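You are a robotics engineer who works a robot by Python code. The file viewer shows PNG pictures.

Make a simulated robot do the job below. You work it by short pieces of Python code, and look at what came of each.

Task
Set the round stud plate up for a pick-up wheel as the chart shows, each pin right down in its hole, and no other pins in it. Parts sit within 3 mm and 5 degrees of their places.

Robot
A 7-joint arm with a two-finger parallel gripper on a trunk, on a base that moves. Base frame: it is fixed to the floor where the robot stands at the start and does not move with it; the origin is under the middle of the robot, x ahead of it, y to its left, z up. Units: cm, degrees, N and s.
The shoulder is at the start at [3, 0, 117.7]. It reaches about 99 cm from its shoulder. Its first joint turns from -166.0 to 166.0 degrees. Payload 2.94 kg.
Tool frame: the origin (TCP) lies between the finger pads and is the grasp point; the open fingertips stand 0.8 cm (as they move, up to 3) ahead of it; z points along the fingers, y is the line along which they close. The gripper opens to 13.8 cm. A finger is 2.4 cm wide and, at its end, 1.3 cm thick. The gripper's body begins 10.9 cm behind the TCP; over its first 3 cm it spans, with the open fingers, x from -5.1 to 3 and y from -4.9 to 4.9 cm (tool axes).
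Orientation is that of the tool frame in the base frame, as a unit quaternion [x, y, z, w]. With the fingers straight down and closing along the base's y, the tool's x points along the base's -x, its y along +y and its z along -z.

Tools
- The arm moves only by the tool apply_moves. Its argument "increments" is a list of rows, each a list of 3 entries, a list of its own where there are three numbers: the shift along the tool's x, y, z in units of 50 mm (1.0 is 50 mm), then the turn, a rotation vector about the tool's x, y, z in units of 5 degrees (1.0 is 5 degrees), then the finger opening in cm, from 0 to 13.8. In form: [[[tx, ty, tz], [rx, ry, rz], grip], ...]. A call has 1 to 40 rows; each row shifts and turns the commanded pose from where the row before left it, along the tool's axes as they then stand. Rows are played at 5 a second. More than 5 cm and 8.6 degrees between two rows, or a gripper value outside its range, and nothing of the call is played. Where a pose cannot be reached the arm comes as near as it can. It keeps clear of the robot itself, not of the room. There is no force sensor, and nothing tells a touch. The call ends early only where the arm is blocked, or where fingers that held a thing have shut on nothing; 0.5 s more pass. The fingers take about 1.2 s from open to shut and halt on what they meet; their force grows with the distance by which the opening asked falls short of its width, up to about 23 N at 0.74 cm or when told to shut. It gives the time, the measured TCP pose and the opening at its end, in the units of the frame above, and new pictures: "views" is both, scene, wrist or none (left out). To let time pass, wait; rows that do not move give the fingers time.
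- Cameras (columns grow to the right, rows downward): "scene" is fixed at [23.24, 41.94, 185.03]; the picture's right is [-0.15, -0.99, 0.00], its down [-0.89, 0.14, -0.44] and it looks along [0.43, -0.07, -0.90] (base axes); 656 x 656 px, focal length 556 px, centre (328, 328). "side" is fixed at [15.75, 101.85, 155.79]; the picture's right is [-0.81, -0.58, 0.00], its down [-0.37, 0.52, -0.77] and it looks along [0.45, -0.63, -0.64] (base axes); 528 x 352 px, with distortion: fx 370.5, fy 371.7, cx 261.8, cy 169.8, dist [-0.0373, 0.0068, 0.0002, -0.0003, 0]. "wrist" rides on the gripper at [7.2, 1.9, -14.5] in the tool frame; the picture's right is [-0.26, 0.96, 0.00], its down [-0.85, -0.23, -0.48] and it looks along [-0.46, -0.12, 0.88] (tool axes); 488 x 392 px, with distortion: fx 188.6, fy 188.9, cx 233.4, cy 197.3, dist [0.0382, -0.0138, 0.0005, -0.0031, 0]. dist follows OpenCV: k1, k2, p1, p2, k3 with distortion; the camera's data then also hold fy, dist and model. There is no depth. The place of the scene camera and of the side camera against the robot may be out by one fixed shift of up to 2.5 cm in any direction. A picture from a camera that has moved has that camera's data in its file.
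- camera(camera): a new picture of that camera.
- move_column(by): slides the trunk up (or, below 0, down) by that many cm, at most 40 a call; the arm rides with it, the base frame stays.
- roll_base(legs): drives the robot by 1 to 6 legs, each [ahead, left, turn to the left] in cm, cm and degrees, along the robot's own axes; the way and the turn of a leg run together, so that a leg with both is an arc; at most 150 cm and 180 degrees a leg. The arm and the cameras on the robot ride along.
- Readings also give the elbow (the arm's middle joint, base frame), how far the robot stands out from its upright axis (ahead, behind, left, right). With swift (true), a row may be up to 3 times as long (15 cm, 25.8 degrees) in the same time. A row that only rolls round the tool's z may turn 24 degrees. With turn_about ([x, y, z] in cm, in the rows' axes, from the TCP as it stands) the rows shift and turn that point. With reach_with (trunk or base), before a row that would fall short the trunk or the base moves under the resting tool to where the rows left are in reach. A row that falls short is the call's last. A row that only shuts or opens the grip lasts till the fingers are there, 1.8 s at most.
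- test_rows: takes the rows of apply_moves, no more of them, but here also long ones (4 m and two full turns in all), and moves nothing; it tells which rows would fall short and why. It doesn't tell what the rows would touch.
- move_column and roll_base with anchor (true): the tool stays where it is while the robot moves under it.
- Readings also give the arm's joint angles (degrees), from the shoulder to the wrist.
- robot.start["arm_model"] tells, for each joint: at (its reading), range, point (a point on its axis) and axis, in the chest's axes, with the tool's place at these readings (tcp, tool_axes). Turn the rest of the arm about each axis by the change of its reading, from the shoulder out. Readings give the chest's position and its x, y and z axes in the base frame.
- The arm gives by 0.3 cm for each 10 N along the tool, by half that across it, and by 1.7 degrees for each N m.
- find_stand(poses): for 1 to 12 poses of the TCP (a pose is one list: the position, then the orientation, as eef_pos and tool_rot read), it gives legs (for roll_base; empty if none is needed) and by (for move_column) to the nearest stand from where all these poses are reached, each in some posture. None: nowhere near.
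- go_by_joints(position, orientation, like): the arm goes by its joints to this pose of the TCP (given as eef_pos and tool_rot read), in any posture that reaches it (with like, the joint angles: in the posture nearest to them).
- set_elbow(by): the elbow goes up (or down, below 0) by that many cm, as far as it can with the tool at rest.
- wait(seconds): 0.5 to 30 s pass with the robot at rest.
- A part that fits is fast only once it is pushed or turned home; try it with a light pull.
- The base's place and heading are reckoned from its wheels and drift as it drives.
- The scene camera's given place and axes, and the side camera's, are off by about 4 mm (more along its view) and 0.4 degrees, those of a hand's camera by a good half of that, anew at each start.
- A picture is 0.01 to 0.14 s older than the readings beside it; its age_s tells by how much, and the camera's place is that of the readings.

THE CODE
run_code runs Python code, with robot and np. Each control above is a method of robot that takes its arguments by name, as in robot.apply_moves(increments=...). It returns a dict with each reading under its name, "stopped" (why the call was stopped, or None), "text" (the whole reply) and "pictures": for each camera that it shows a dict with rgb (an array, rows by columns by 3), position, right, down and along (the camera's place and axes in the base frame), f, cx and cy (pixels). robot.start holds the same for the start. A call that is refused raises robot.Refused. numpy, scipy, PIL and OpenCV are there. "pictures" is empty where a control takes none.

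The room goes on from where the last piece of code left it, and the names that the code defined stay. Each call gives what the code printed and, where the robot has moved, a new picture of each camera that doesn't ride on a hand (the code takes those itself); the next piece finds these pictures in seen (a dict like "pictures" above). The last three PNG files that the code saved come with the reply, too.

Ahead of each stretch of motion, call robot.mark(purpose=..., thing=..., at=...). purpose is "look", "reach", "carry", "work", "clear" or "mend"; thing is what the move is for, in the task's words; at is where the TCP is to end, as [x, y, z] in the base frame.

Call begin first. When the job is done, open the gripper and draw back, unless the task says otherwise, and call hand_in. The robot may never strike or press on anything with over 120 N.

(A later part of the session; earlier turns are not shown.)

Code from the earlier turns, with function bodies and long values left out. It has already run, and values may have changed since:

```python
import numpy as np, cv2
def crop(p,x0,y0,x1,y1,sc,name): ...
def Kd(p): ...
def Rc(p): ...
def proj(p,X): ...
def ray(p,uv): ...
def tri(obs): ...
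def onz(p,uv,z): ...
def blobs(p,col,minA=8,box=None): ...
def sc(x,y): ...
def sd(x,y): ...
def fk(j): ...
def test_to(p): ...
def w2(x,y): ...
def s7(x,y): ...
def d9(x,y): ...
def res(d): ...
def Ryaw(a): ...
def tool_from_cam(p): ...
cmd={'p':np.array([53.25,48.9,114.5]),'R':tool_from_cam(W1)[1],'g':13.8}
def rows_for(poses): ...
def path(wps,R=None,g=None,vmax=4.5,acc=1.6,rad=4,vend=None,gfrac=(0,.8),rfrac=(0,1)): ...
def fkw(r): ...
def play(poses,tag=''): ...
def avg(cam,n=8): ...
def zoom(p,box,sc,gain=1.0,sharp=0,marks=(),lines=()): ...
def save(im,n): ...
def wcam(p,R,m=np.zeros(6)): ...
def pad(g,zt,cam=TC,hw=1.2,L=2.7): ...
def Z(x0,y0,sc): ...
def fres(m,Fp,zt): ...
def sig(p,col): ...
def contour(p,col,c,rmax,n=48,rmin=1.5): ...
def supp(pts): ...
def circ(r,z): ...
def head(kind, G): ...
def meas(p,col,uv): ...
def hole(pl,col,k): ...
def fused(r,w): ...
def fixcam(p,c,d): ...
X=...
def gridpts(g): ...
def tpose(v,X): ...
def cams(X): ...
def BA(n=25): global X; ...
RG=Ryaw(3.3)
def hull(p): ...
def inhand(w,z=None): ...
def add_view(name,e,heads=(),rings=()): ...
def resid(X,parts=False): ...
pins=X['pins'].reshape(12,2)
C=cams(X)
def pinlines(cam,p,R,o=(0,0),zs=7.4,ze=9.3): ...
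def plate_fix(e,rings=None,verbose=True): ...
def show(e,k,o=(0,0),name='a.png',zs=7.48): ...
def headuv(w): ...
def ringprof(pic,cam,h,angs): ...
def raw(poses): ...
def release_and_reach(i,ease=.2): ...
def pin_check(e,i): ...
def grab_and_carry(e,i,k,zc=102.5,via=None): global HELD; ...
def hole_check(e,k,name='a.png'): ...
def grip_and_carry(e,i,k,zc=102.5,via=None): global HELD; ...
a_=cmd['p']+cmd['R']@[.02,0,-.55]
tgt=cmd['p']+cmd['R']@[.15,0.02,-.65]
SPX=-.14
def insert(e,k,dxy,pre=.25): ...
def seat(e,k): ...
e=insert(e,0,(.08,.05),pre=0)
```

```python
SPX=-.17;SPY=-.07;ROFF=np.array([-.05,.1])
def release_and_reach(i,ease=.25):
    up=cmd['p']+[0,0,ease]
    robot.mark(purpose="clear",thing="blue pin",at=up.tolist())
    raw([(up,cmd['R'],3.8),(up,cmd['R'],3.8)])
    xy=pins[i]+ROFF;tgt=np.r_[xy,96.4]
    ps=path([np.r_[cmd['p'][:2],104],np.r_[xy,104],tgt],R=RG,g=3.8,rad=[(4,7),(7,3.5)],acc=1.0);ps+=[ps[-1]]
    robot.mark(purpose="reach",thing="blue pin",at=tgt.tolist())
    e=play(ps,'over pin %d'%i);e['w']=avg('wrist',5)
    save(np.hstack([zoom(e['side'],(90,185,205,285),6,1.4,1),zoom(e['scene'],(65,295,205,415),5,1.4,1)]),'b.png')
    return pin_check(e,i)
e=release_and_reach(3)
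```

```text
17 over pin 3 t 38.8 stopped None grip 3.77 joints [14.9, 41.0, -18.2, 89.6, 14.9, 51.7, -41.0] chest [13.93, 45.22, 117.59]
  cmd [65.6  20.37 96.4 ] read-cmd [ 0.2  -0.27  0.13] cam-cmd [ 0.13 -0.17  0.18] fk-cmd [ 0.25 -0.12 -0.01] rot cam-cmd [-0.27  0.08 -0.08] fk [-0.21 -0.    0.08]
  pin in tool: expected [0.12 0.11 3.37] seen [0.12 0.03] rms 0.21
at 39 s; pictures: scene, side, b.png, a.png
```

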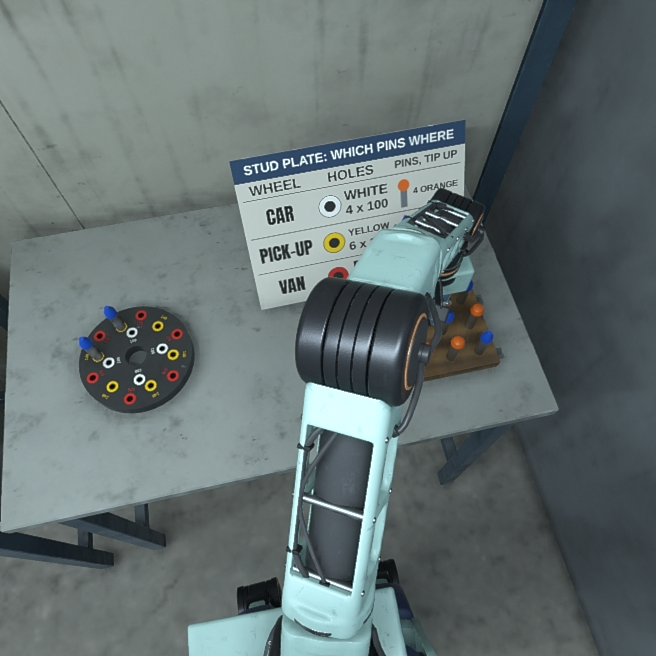

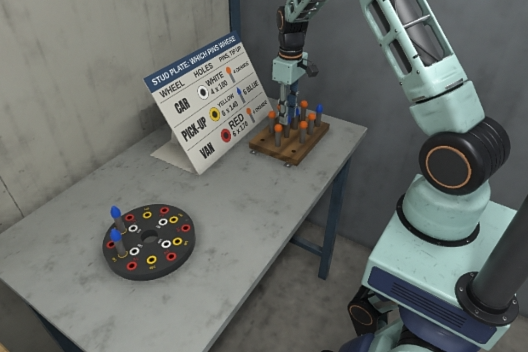

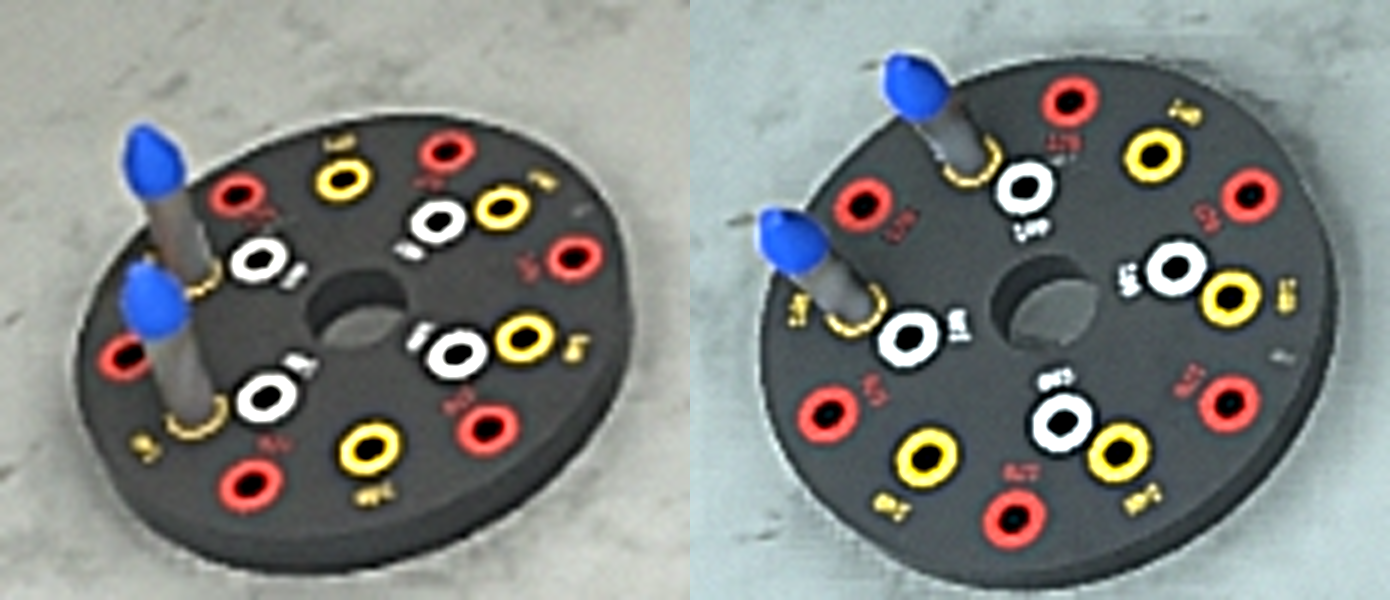

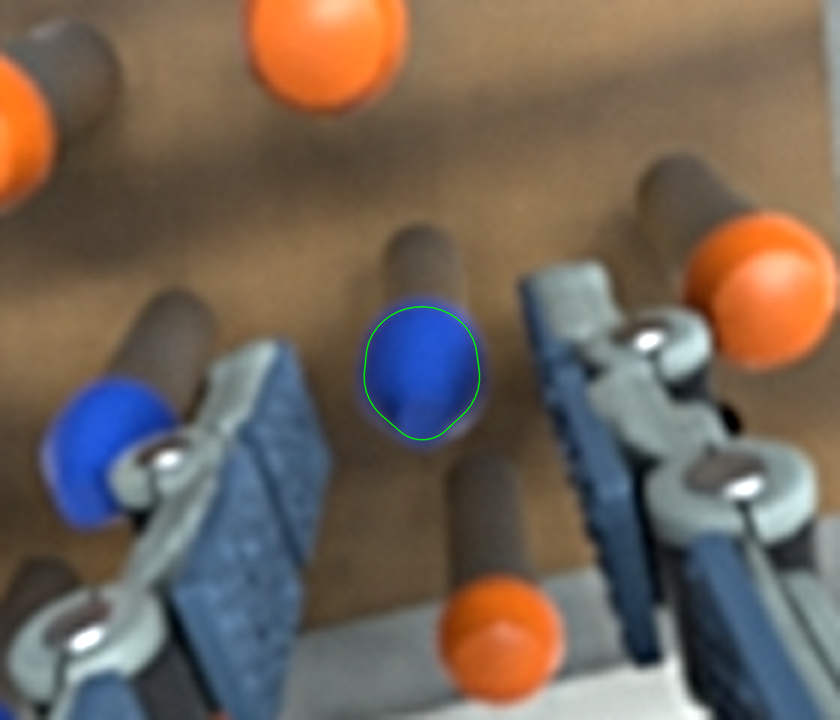

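```python
OFF=np.array([.27,-.2])
def pick_and_carry(e,i,k,zc=108):
    global HELD
    d=(e['pin']-[-.05,-.03,1.72])*[.8,.7,1];tgt=cmd['p']+cmd['R']@d
    robot.mark(purpose="reach",thing="blue pin",at=tgt.tolist())
    e=play(path([tgt],acc=.8),'at pin %d'%i);e['w']=avg('wrist',5);pin_check(e,i)
    if abs(e['pin'][1]+.05)>.3 or abs(e['pin'][0])>.35: print('off centre');return e
    HELD=e['pin'].copy();u0=headuv(e['w']);dy=(e['pin'][1]+.05)*.8
    if abs(dy)>.09:
        q=cmd['p']+cmd['R']@[0,dy,0];ps=[(q,cmd['R'],3.2),(q,cmd['R'],0.0)]
    else: ps=[(cmd['p'],cmd['R'],0.0)]
    e=play(ps,'grip %d'%i);print('  head',u0,headuv(e['w']))
    if not 1.9<e['r']['grip_width']<2.25: print('odd grip');return e
    h=hole(X['pl'],'y',k)[:2]-OFF+[HELD[0]+.06,0];tgt=np.r_[h,97.1+HELD[2]-1.75]
    ps=path([np.r_[cmd['p'][:2],zc],np.r_[h,103],tgt],R=RG,g=0,rad=[(zc-105.2,5),(8,3.5)],acc=1.0)
    ps+=[ps[-1]]*2
    t=robot.test_rows(increments=rows_for(ps))['text']
    if 'every row' not in t: print(t);return e
    print(np.array([q[0] for q in ps[:8]]))
    robot.mark(purpose="carry",thing="blue pin",at=tgt.tolist())
    e=play(ps,'over y%d'%k);return hole_check(e,k)
# dry check of the corner over the rack
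sv=dict(cmd);cmd['p']=np.r_[cmd['p'][:2],94.75]
print(np.array([q[0] for q in path([np.r_[cmd['p'][:2],108.5],[64.3,77,103],[64.3,77,97.1]],rad=[(3.3,5),(8,3.5)],acc=1.0)][:8]));cmd.update(sv)
e=pick_and_carry(e,3,2,108.5)
```

```text
[[ 65.6   20.37  95.24]
 [ 65.6   20.37  96.71]
 [ 65.6   20.37  99.15]
 [ 65.6   20.37 102.57]
 [ 65.59  20.8  106.79]
 [ 65.49  24.86 108.06]
 [ 65.39  29.29 107.63]
 [ 65.29  33.71 107.2 ]]
18 at pin 3 t 39.7 stopped None grip 3.77 joints [15.2, 42.1, -17.8, 90.5, 15.3, 49.6, -41.4] chest [13.93, 45.22, 117.59]
  cmd [65.46 20.41 94.75] read-cmd [ 0.18 -0.21  0.06] cam-cmd [ 0.27 -0.21  0.27] fk-cmd [ 0.19 -0.18  0.12] rot cam-cmd [-0.29  0.01  0.05] fk [-0.31 -0.07  0.05]
  pin in tool: expected [0.01 0.08 1.77] seen [-0.   -0.01] rms 0.24
19 grip 3 t 40.9 stopped None grip 2.07 joints [15.2, 42.1, -17.8, 90.5, 15.3, 49.7, -41.4] chest [13.93, 45.22, 117.59]
  cmd [65.46 20.41 94.75] read-cmd [ 0.19 -0.21  0.06] cam-cmd [ 0.27 -0.21  0.27] fk-cmd [ 0.15 -0.15  0.12] rot cam-cmd [-0.27  0.    0.05] fk [-0.25  0.01  0.05]
  head [234.96 184.08 366.42] [234.61 184.23 343.33]
[[ 65.46  20.41  95.24]
 [ 65.46  20.41  96.71]
 [ 65.46  20.41  99.15]
 [ 65.46  20.41 102.58]
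 [ 65.45  20.84 106.81]
 [ 65.37  24.9  108.06]
 [ 65.27  29.34 107.63]
 [ 65.18  33.77 107.2 ]]
20 over y2 t 45.6 stopped None grip 2.07 joints [-39.9, 42.8, -9.9, 83.4, 8.0, 54.6, 25.2] chest [13.94, 45.23, 117.59]
  cmd [64.27 77.12 97.12] read-cmd [ 0.03  0.05 -0.17] cam-cmd [ 0.21 -0.11 -0.22] fk-cmd [ 0.13 -0.04 -0.18] rot cam-cmd [-0.32  0.11  0.02] fk [-0.23 -0.01 -0.01]
  rings [('y', 3), ('y', 4), ('r', 2), ('r', 3), ('r', 4)] d [-0.05 -0.07  0.06 -0.    0.01  0.04] rms 0.12
  hole in tool [-0.16 -0.06  9.61] head [234.51 184.75 380.69]
at 46 s; pictures: scene, side, a.png
```

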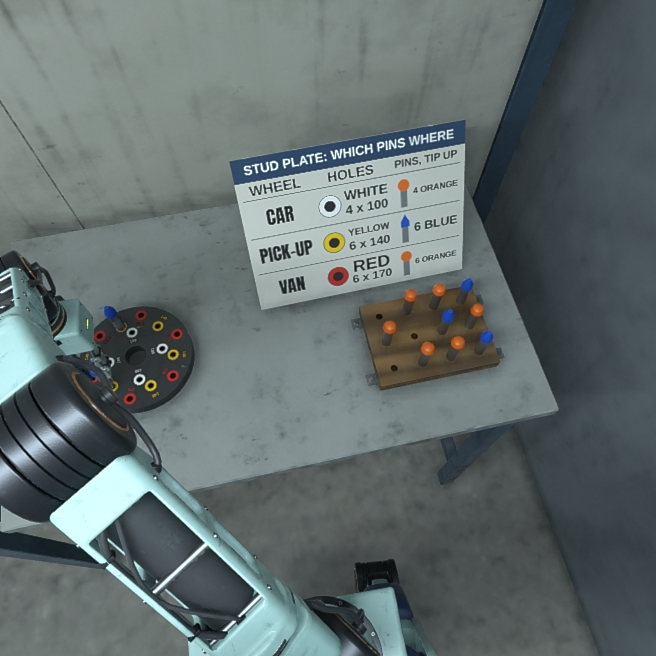

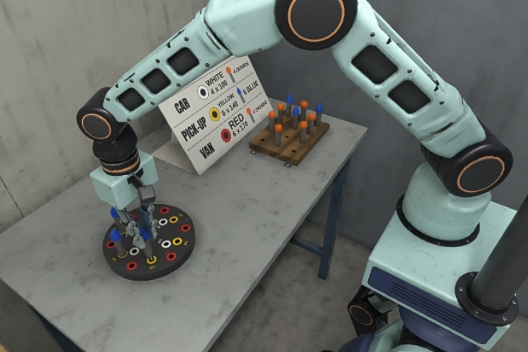

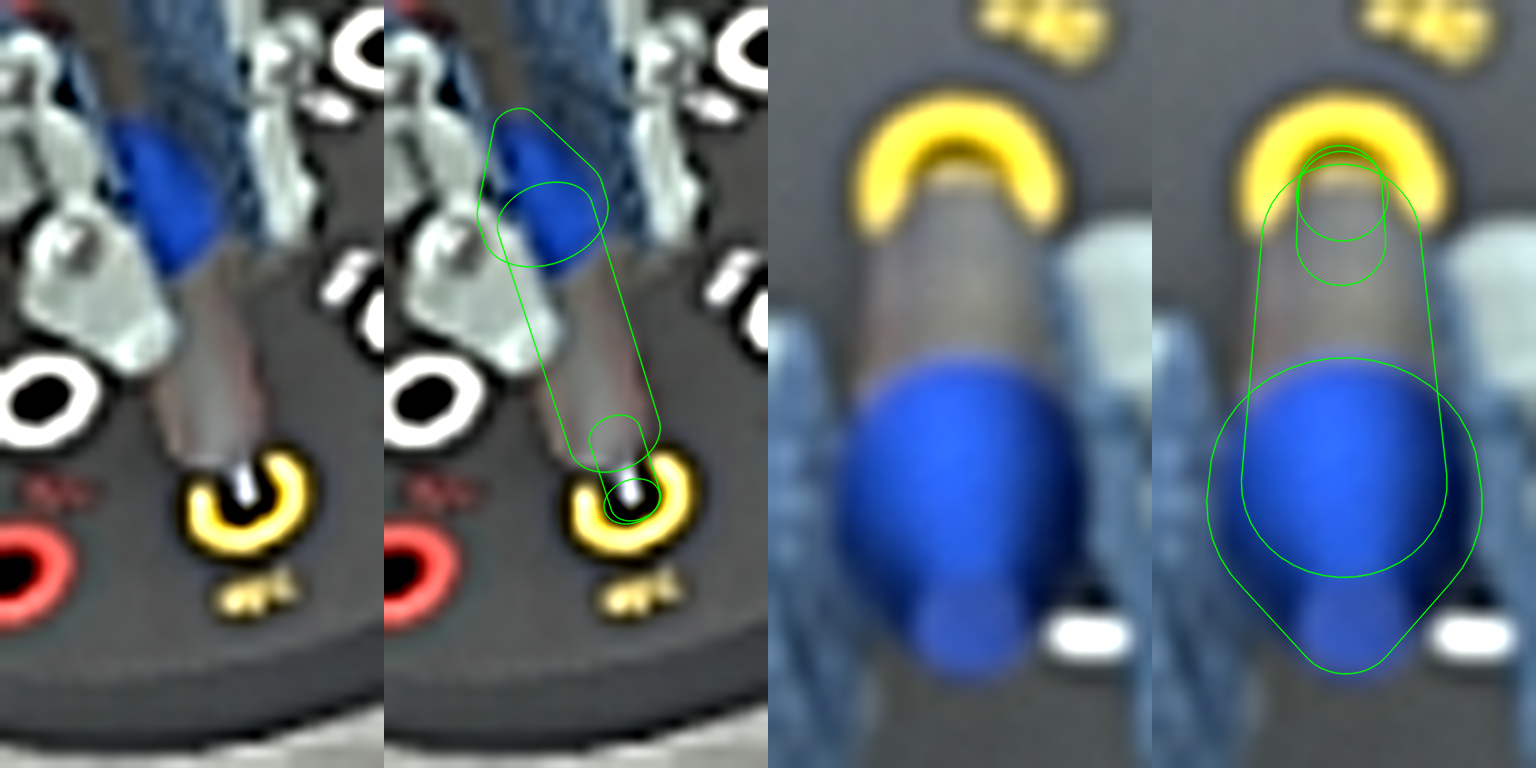

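```python
SPX=-.14
e=insert(e,2,(0,0),pre=.1)
```

```text
21 half y2 t 46.9 stopped None grip 2.07 joints [-39.8, 43.5, -9.7, 83.6, 8.1, 53.7, 25.1] chest [13.94, 45.23, 117.58]
  cmd [64.27 77.12 96.33] read-cmd [ 0.11 -0.01 -0.08] cam-cmd [ 0.16  0.07 -0.02] fk-cmd [ 0.11  0.01 -0.21] rot cam-cmd [-0.23  0.16 -0.05] fk [-0.19  0.02  0.06]
  rings [('y', 3), ('y', 4), ('r', 2), ('r', 3), ('r', 4)] d [-0.05 -0.17  0.08 -0.    0.01  0.08] rms 0.12
  hole in tool [-0.16 -0.03  8.93] head [234.4  184.68 377.34]
22 seat y2 t 48.0 stopped None grip 2.07 joints [-39.6, 44.6, -9.5, 84.1, 8.3, 52.0, 24.9] chest [13.89, 45.2, 117.6]
  cmd [64.28 77.13 94.69] read-cmd [-0.12 -0.18  0.16] cam-cmd [-0.01 -0.06  0.2 ] fk-cmd [ 0.09 -0.1   0.12] rot cam-cmd [-0.01  0.02  0.08] fk [-0.1  -0.08  0.03]
  rings [('y', 3), ('y', 4), ('r', 2), ('r', 3), ('r', 4), ('r', 5)] d [ 0.06 -0.07  0.11 -0.01  0.02  0.06] rms 0.13
  hole in tool [-0.17 -0.03  7.58] head [234.47 184.71 378.12]
  gap 0.006849715484524843 [15.73 15.57 15.96 15.18 10.59] [19.86 29.33 26.1  18.04 13.39]
at 48 s; pictures: scene, side, a.png
```

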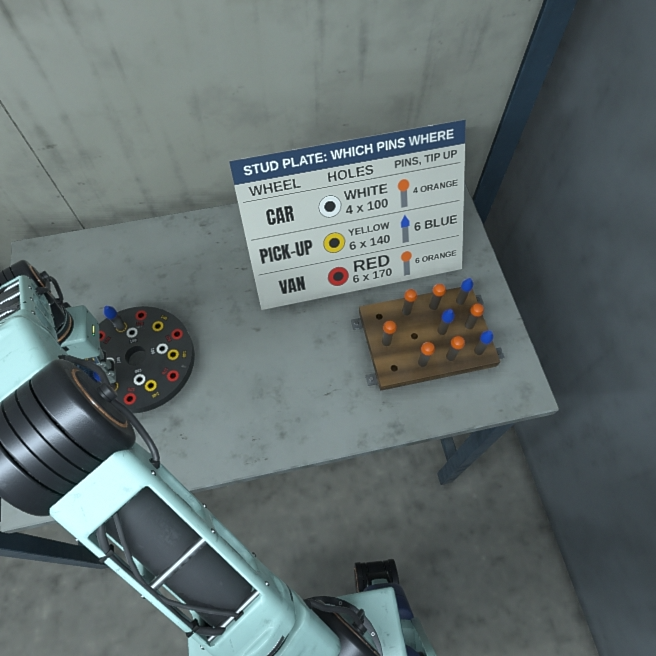

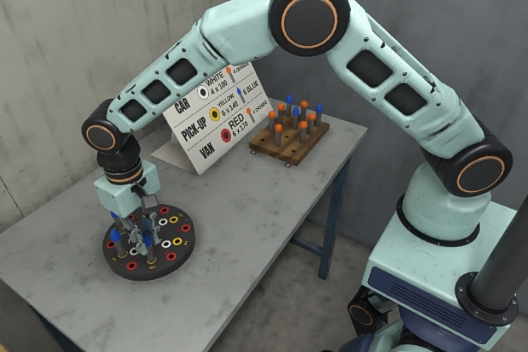

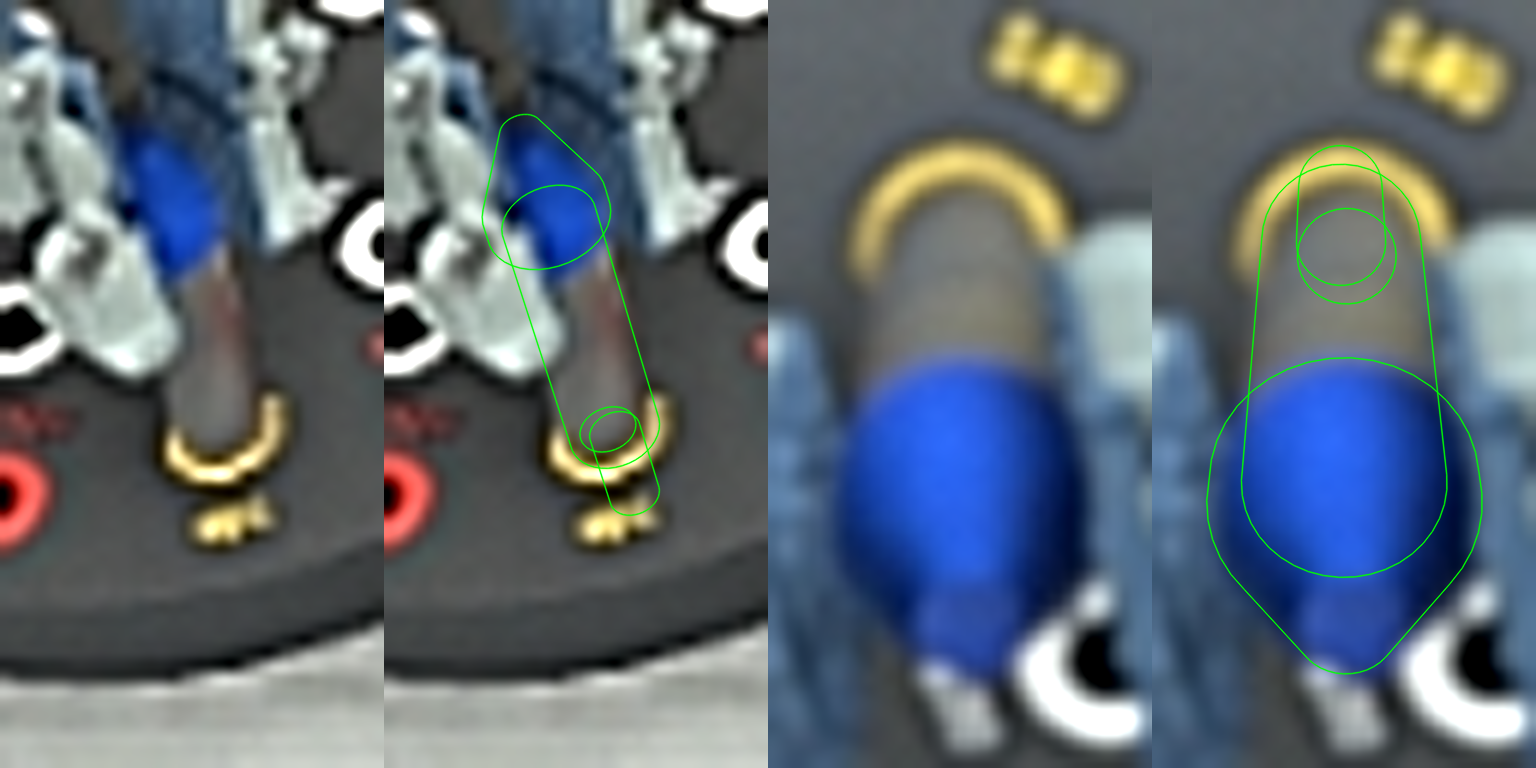

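```python
ROFF=np.array([-.18,.12]);SPX=-.16
e=release_and_reach(2)
if np.abs(e['pin'][:2]).max()<.45: e=pick_and_carry(e,2,5,108.5)
```

```text
23 over pin 2 t 53.2 stopped None grip 3.75 joints [20.7, 44.3, -17.8, 83.1, 15.0, 54.9, -45.3] chest [13.92, 45.16, 117.51]
  cmd [65.77 14.92 96.4 ] read-cmd [-0.12  0.01  0.16] cam-cmd [0.06 0.   0.15] fk-cmd [-0.09  0.02  0.01] rot cam-cmd [-0.2   0.06  0.08] fk [-0.11  0.03  0.16]
  pin in tool: expected [-0.24 -0.14  3.38] seen [-0.18 -0.14] rms 0.15
24 at pin 2 t 54.2 stopped None grip 3.75 joints [21.1, 45.9, -17.4, 83.0, 15.4, 53.3, -45.4] chest [13.92, 45.16, 117.51]
  cmd [65.88 14.85 94.74] read-cmd [-0.16  0.07  0.1 ] cam-cmd [-0.06 -0.03  0.23] fk-cmd [-0.06 -0.12  0.08] rot cam-cmd [-0.18  0.01 -0.11] fk [-0.17 -0.05 -0.06]
  pin in tool: expected [-0.18 -0.02  1.75] seen [-0.12 -0.08] rms 0.33
25 grip 2 t 54.9 stopped None grip 2.09 joints [21.1, 45.9, -17.4, 83.0, 15.4, 53.3, -45.4] chest [13.92, 45.16, 117.51]
  cmd [65.88 14.85 94.74] read-cmd [-0.15  0.07  0.09] cam-cmd [-0.05 -0.03  0.22] fk-cmd [-0.06 -0.12  0.09] rot cam-cmd [-0.17 -0.   -0.11] fk [-0.17 -0.06 -0.06]
  head [234.48 185.6  365.43] [235.12 185.15 339.32]
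[[ 65.88  14.85  95.21]
 [ 65.88  14.85  96.61]
 [ 65.88  14.85  98.95]
 [ 65.88  14.85 102.23]
 [ 65.91  15.05 106.36]
 [ 66.55  18.69 108.06]
 [ 67.29  22.96 107.67]
 [ 68.03  27.23 107.23]]
26 over y5 t 59.6 stopped None grip 2.09 joints [-28.2, 52.1, -12.7, 66.1, 11.1, 63.0, 12.4] chest [14.03, 45.26, 117.75]
  cmd [75.25 68.63 97.1 ] read-cmd [ 0.05 -0.01 -0.  ] cam-cmd [ 0.13  0.05 -0.08] fk-cmd [ 0.13  0.09 -0.01] rot cam-cmd [-0.24 -0.02  0.04] fk [-0.14  0.03  0.07]
  rings [('y', 4), ('r', 0), ('r', 1), ('r', 3), ('r', 4)] d [-0.07 -0.1   0.03 -0.01  0.02 -0.05] rms 0.14
  hole in tool [-0.32 -0.13  9.72] head [234.87 185.32 375.45]
at 60 s; pictures: scene, side, b.png, a.png
```

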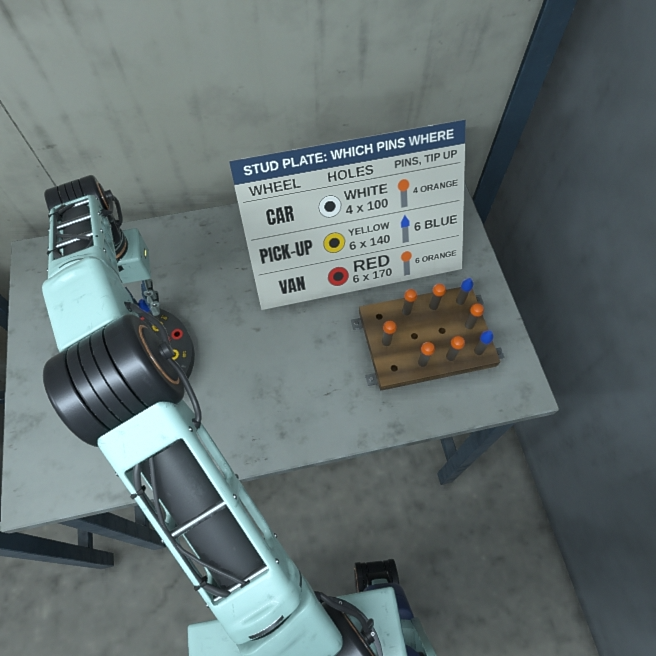

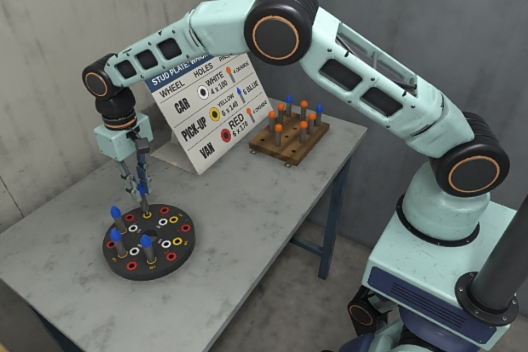

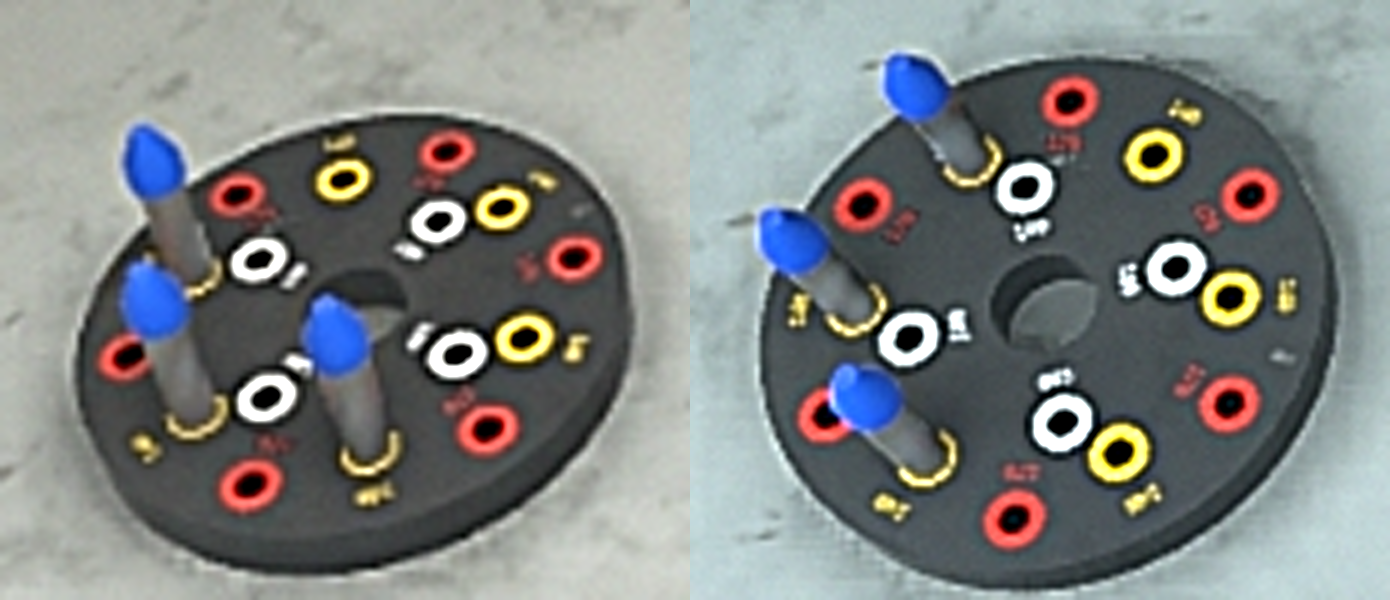

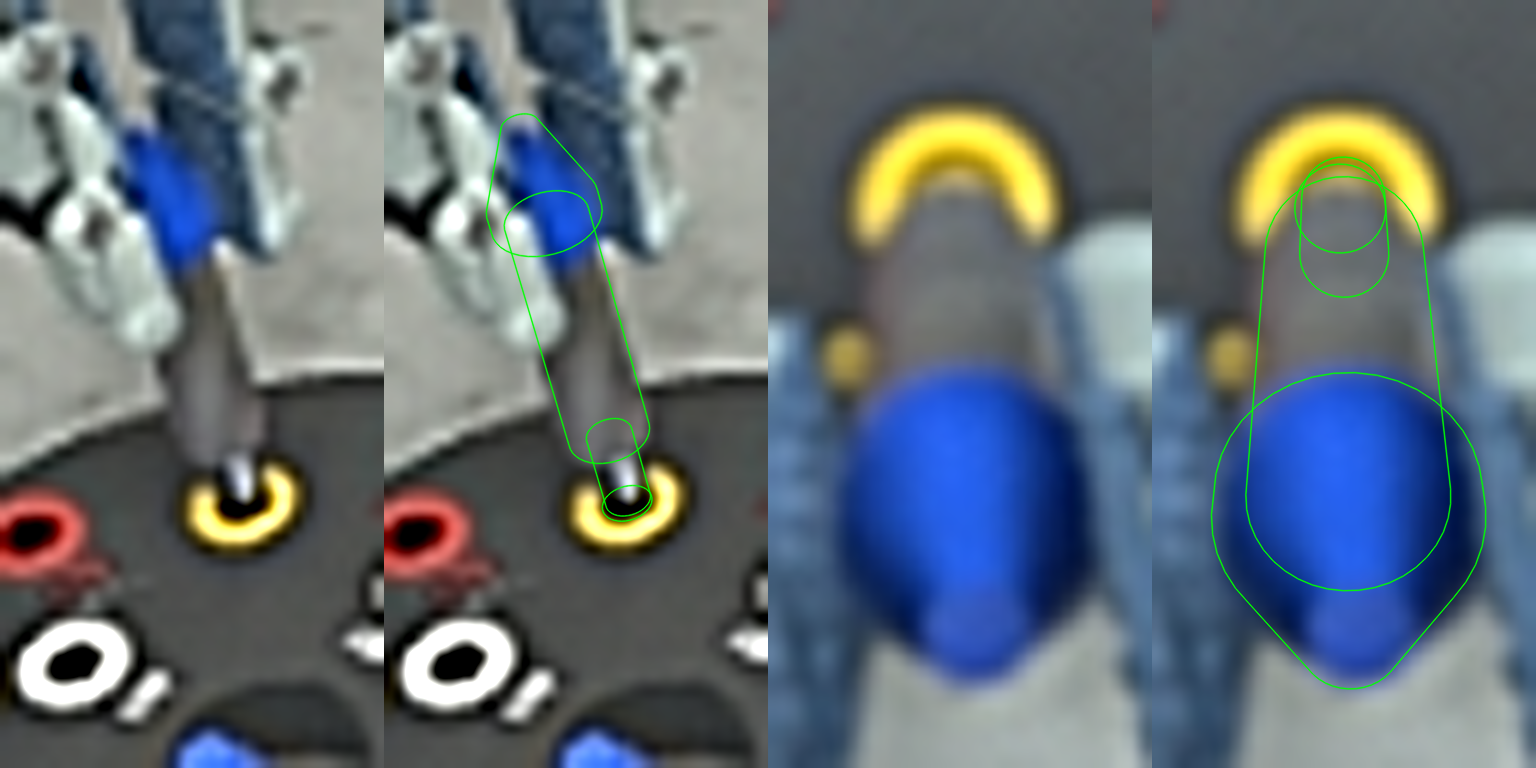

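```python
SPX=-.21
e=insert(e,5,(-.08,-.05),pre=.1)
```

```text
27 half y5 t 60.9 stopped None grip 2.09 joints [-27.9, 52.6, -12.4, 66.5, 11.3, 61.9, 12.0] chest [14.03, 45.27, 117.75]
  cmd [75.34 68.58 96.18] read-cmd [-0.01  0.01 -0.03] cam-cmd [ 0.08 -0.01  0.02] fk-cmd [0.12 0.09 0.11] rot cam-cmd [ 0.04 -0.06  0.1 ] fk [ 0.15 -0.06  0.19]
  rings [('y', 4), ('r', 0), ('r', 1), ('r', 3), ('r', 4)] d [-0.04 -0.14  0.06 -0.01  0.02 -0.09] rms 0.16
  hole in tool [-0.24 -0.07  8.89] head [234.87 185.34 375.11]
28 seat y5 t 62.1 stopped None grip 2.09 joints [-27.9, 53.9, -12.3, 66.5, 11.3, 60.7, 12.2] chest [13.8, 45.24, 117.67]
  cmd [75.35 68.57 94.57] read-cmd [ 0.   -0.15  0.27] cam-cmd [ 0.04 -0.01  0.4 ] fk-cmd [-0.03  0.08  0.28] rot cam-cmd [-0.1  -0.15  0.02] fk [-0.05 -0.09  0.05]
  rings [('y', 4), ('r', 0), ('r', 1), ('r', 3), ('r', 4)] d [ 0.01 -0.06  0.1  -0.01  0.04 -0.04] rms 0.16
  hole in tool [-0.23 -0.06  7.6 ] head [234.91 185.44 375.97]
  gap 0.05014249943731919 [13.12 13.81 14.32 11.95  9.75] [13.4  13.09 13.1  13.97 12.14]
at 62 s; pictures: scene, side, a.png
```

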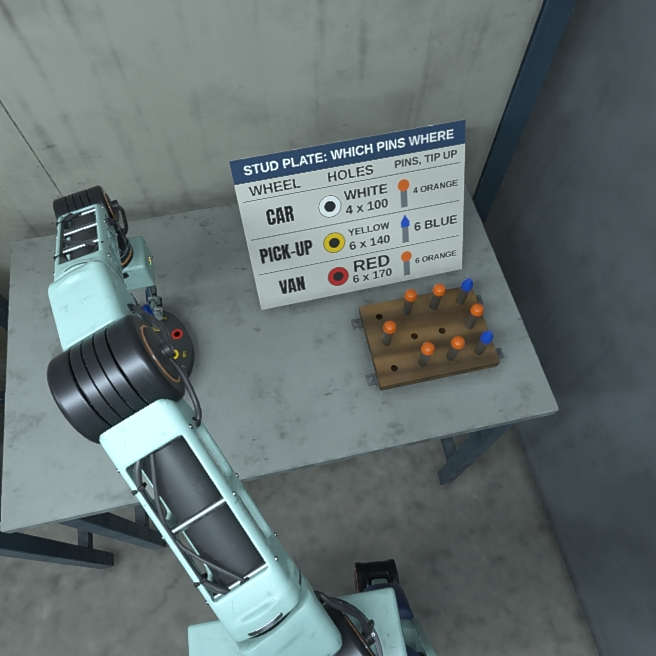

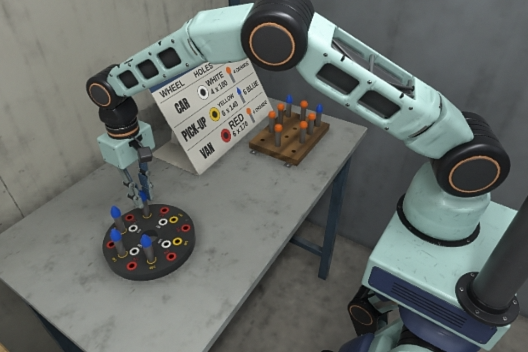

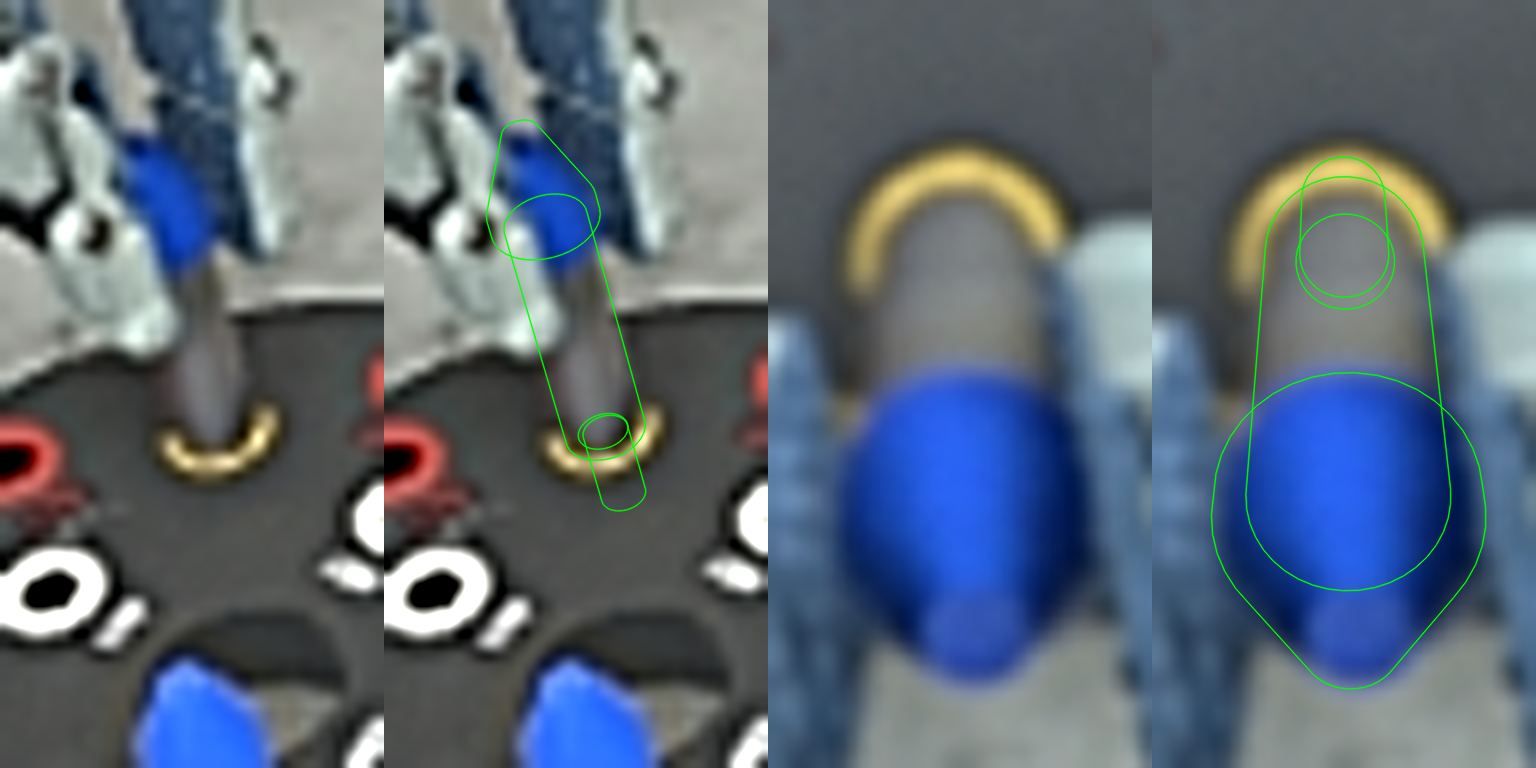

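```python
ROFF=np.array([-.1,.07]);OFF=np.array([.24,-.18])
e=release_and_reach(4)
if np.abs(e['pin'][:2]).max()<.45: e=pick_and_carry(e,4,3,108.5)
```

```text
29 over pin 4 t 67.3 stopped None grip 3.78 joints [27.6, 43.6, -18.8, 85.1, 16.0, 53.9, -53.7] chest [13.96, 45.17, 117.68]
  cmd [60.7   9.16 96.4 ] read-cmd [-0.07 -0.07  0.07] cam-cmd [-0.07  0.03 -0.04] fk-cmd [-0.04 -0.02 -0.03] rot cam-cmd [-0.06 -0.01  0.02] fk [-0.01 -0.05 -0.07]
  pin in tool: expected [-0.18 -0.06  3.28] seen [-0.11 -0.23] rms 0.26
30 at pin 4 t 68.4 stopped None grip 3.78 joints [28.0, 45.1, -18.3, 85.1, 16.3, 52.4, -54.1] chest [13.96, 45.17, 117.68]
  cmd [60.76  9.03 94.84] read-cmd [-0.06 -0.05  0.1 ] cam-cmd [0.   0.   0.09] fk-cmd [-0.03 -0.01  0.  ] rot cam-cmd [-0.03 -0.04  0.08] fk [-0.02 -0.01  0.11]
  pin in tool: expected [-0.1   0.08  1.78] seen [-0.02 -0.06] rms 0.31
31 grip 4 t 69.1 stopped None grip 2.1 joints [28.0, 45.1, -18.3, 85.1, 16.3, 52.4, -54.1] chest [13.96, 45.17, 117.68]
  cmd [60.76  9.03 94.84] read-cmd [-0.05 -0.04  0.11] cam-cmd [0.01 0.01 0.1 ] fk-cmd [-0.03 -0.01  0.01] rot cam-cmd [-0.05 -0.06  0.09] fk [-0.02 -0.01  0.11]
  head [234.57 184.43 374.87] [234.94 184.6  360.11]
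[[ 60.76   9.03  95.33]
 [ 60.76   9.03  96.8 ]
 [ 60.76   9.03  99.24]
 [ 60.76   9.03 102.66]
 [ 60.78   9.49 106.87]
 [ 60.95  13.58 108.08]
 [ 61.14  18.01 107.69]
 [ 61.33  22.43 107.29]]
32 over y3 t 74.0 stopped None grip 2.1 joints [-34.0, 36.5, -8.5, 94.7, 6.6, 49.2, 20.0] chest [13.97, 45.18, 117.64]
  cmd [63.38 70.17 97.13] read-cmd [-0.05  0.02  0.06] cam-cmd [0.12 0.14 0.04] fk-cmd [ 0.04  0.07 -0.02] rot cam-cmd [ 0.   -0.11  0.16] fk [-0.02 -0.1   0.09]
  rings [('r', 0), ('r', 2), ('r', 5)] d [-0.02 -0.13 -0.05 -0.02  0.02 -0.12] rms 0.12
  hole in tool [-0.18 -0.13  9.73] head [234.69 184.9  387.38]
at 74 s; pictures: scene, side, b.png, a.png
```

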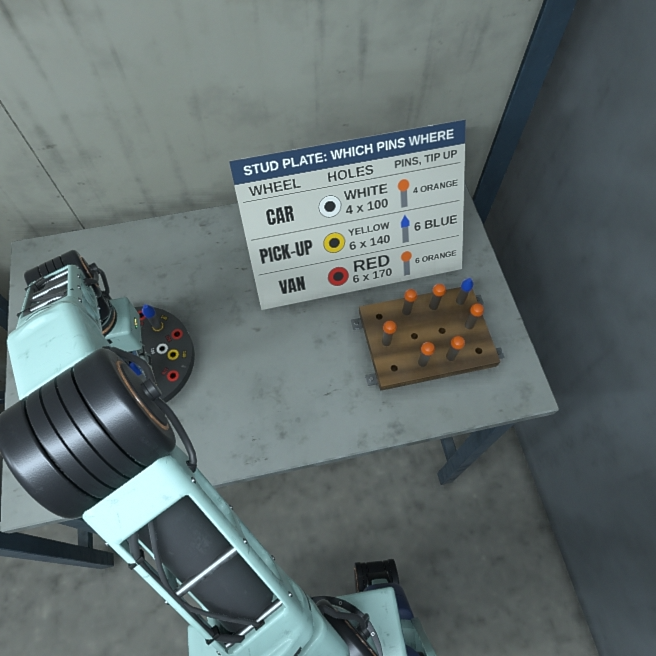

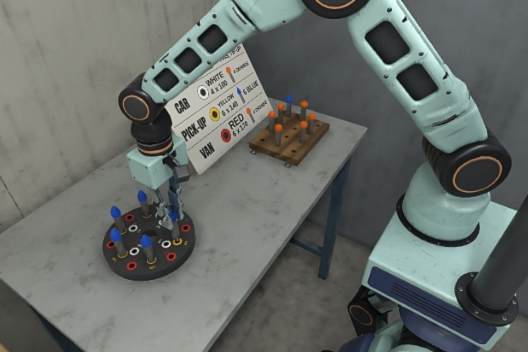

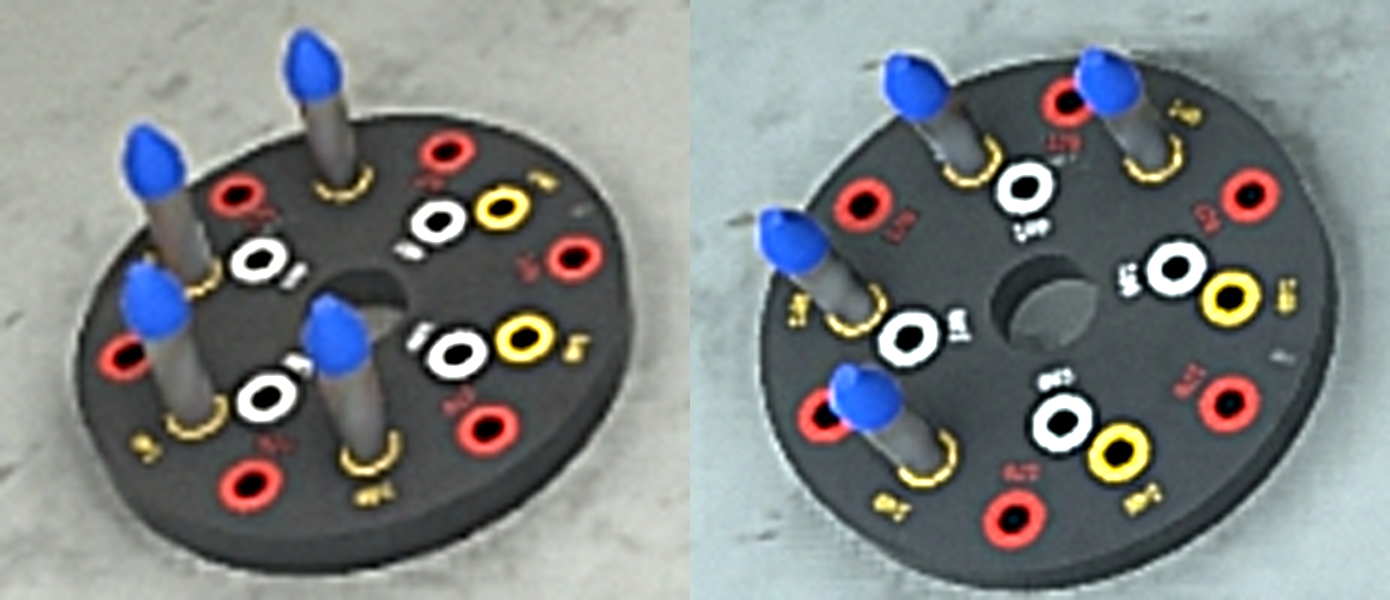

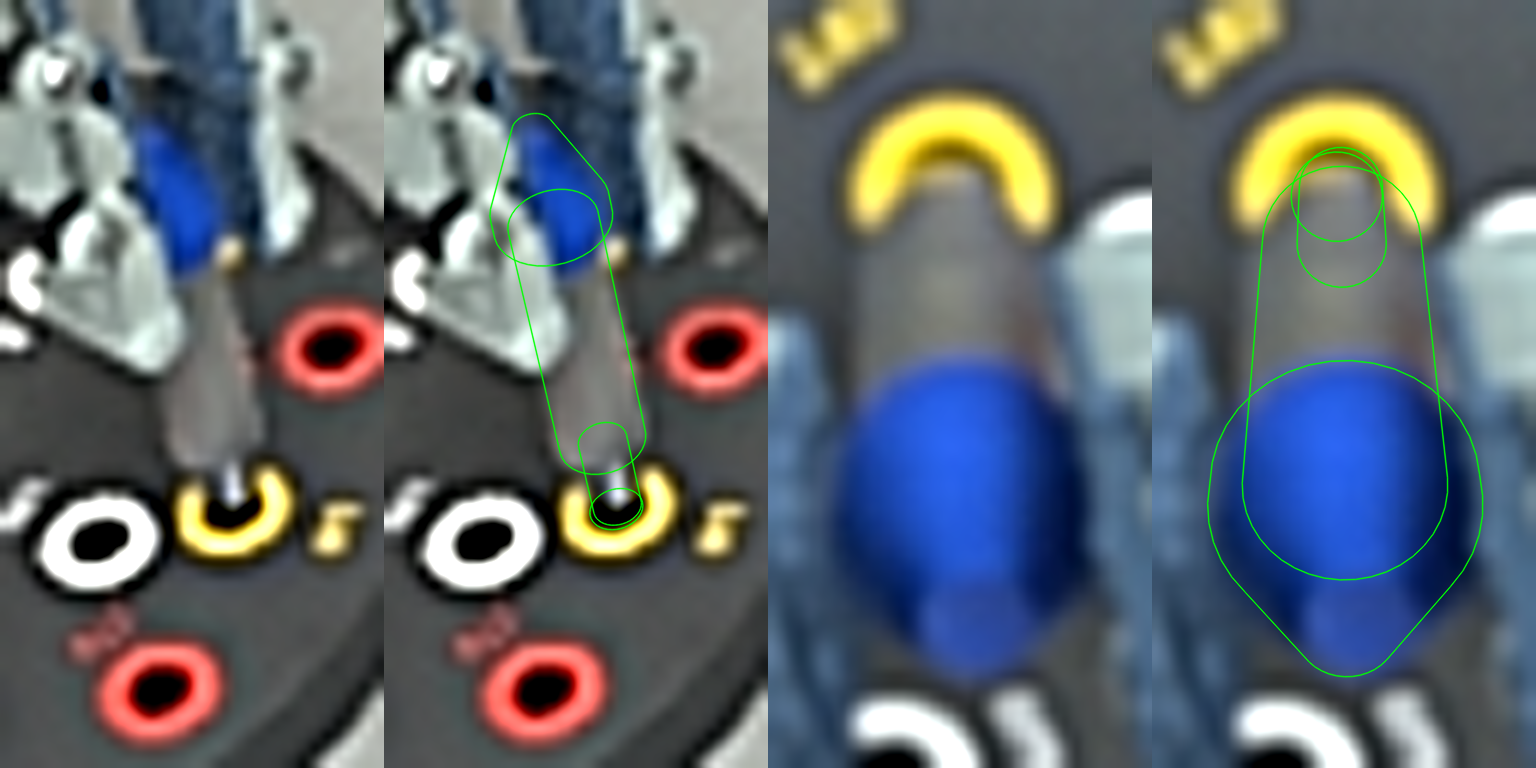

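```python
SPX=-.17
e=insert(e,3,(0,-.02),pre=.1)
```

```text
33 half y3 t 75.2 stopped None grip 2.1 joints [-33.7, 37.4, -8.3, 95.0, 6.8, 48.1, 19.7] chest [13.97, 45.18, 117.64]
  cmd [63.38 70.15 96.23] read-cmd [ 0.03  0.03 -0.12] cam-cmd [ 0.1   0.04 -0.09] fk-cmd [ 0.04 -0.03 -0.11] rot cam-cmd [ 0.02 -0.01  0.13] fk [0.01 0.03 0.09]
  rings [('r', 0), ('r', 2), ('r', 5)] d [ 0.01 -0.06  0.16  0.   -0.02 -0.09] rms 0.16
  hole in tool [-0.15 -0.12  8.9 ] head [234.74 184.9  389.61]
34 seat y3 t 76.4 stopped None grip 2.1 joints [-33.8, 38.7, -8.3, 95.2, 6.8, 46.5, 19.9] chest [13.9, 45.14, 117.66]
  cmd [63.37 70.11 94.63] read-cmd [0.   0.1  0.14] cam-cmd [ 0.13 -0.04  0.25] fk-cmd [ 0.09 -0.02  0.27] rot cam-cmd [-0.16 -0.24  0.01] fk [-0.17 -0.24 -0.03]
  rings [('r', 0), ('r', 2), ('r', 5)] d [-0.07 -0.06  0.05 -0.   -0.    0.03] rms 0.12
  hole in tool [-0.19 -0.07  7.52] head [234.56 184.8  379.19]
  gap -0.060319726945560426 [14.81 13.07 14.74 14.87  9.43] [19.62 18.48 13.82 14.33 16.44]
at 76 s; pictures: scene, side, a.png
```

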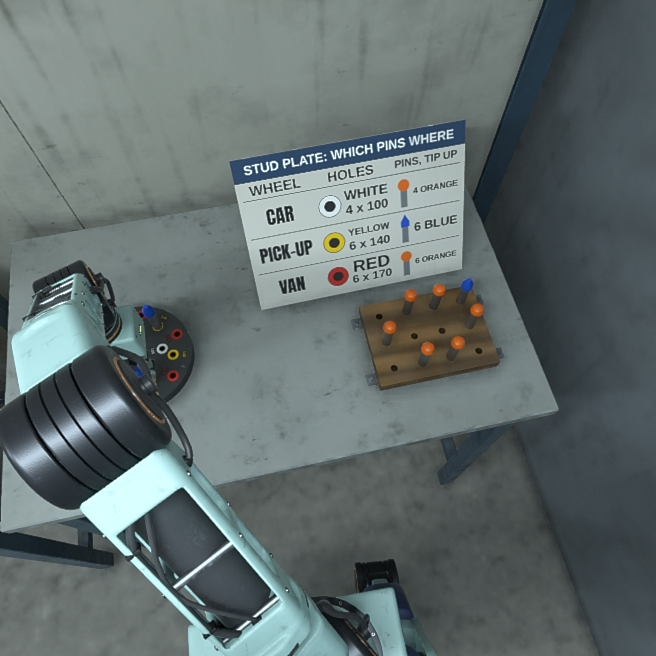

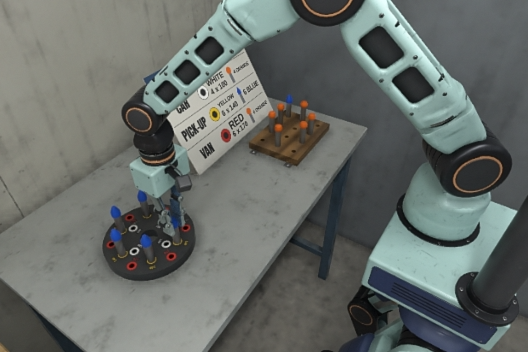

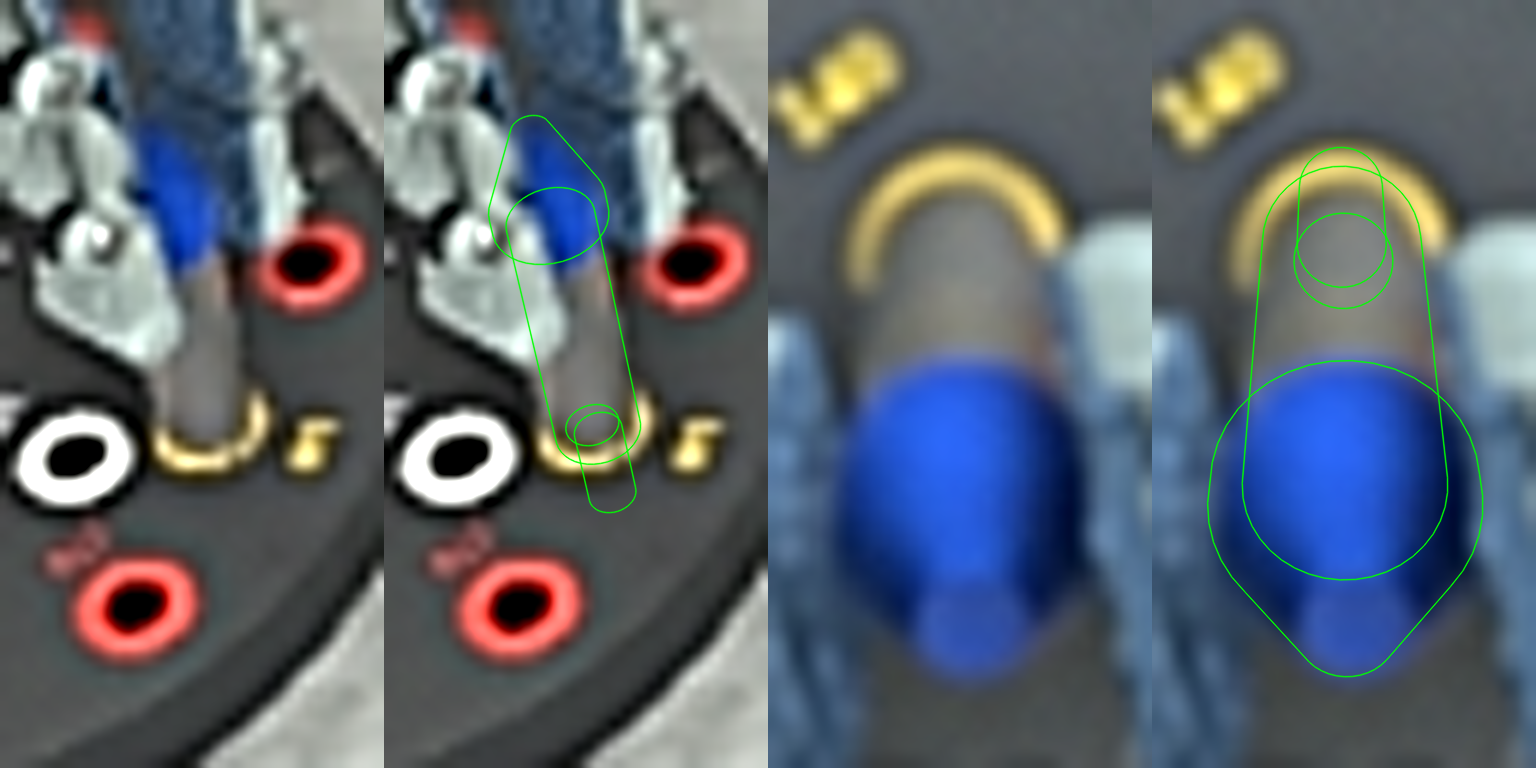

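```python
ROFF=np.array([-.06,.02])
e=release_and_reach(0)
if np.abs(e['pin'][:2]).max()<.45: e=pick_and_carry(e,0,4,108.5)
```

```text
35 over pin 0 t 81.6 stopped None grip 3.76 joints [26.8, 56.5, -13.9, 58.4, 12.6, 66.2, -42.5] chest [13.97, 45.16, 117.6]
  cmd [71.65  9.7  96.4 ] read-cmd [-0.12  0.13  0.2 ] cam-cmd [-0.08  0.24  0.07] fk-cmd [-0.02  0.08  0.14] rot cam-cmd [-0.16 -0.19  0.09] fk [-0.15 -0.13  0.06]
  pin in tool: expected [-0.13 -0.17  3.41] seen [-0.13 -0.24] rms 0.13
36 at pin 0 t 82.5 stopped None grip 3.76 joints [27.1, 58.0, -13.6, 58.3, 12.7, 64.7, -42.7] chest [13.96, 45.17, 117.6]
  cmd [71.72  9.55 94.71] read-cmd [-0.07  0.05  0.21] cam-cmd [-0.1   0.17  0.25] fk-cmd [-0.01 -0.    0.17] rot cam-cmd [-0.16 -0.21  0.06] fk [-0.19 -0.21  0.11]
  pin in tool: expected [-0.06  0.06  1.79] seen [-0.11 -0.04] rms 0.19
37 grip 0 t 83.2 stopped None grip 2.06 joints [27.1, 58.0, -13.6, 58.3, 12.7, 64.7, -42.7] chest [13.96, 45.17, 117.6]
  cmd [71.72  9.55 94.71] read-cmd [-0.07  0.04  0.21] cam-cmd [-0.1   0.18  0.25] fk-cmd [-0.01 -0.    0.17] rot cam-cmd [-0.14 -0.22  0.06] fk [-0.19 -0.21  0.11]
  head [235.13 184.89 356.28] [235.01 184.66 338.16]
[[ 71.72   9.55  95.2 ]
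 [ 71.72   9.55  96.66]
 [ 71.72   9.55  99.09]
 [ 71.72   9.55 102.5 ]
 [ 71.7    9.93 106.72]
 [ 71.5   13.93 108.06]
 [ 71.27  18.35 107.64]
 [ 71.05  22.76 107.21]]
38 over y4 t 87.9 stopped None grip 2.06 joints [-28.3, 40.8, -10.2, 86.9, 8.4, 53.0, 12.8] chest [13.86, 45.21, 117.54]
  cmd [68.85 65.92 97.14] read-cmd [-0.14  0.07 -0.01] cam-cmd [ 0.08  0.16 -0.03] fk-cmd [-0.15  0.18 -0.09] rot cam-cmd [ 0.   -0.06 -0.11] fk [ 0.07 -0.02 -0.07]
  rings [('r', 0), ('r', 2), ('r', 3)] d [-0.03 -0.1   0.04 -0.    0.02 -0.02] rms 0.12
  hole in tool [-0.39 -0.24  9.76] head [234.87 185.55 389.94]
at 88 s; pictures: scene, side, b.png, a.png
```

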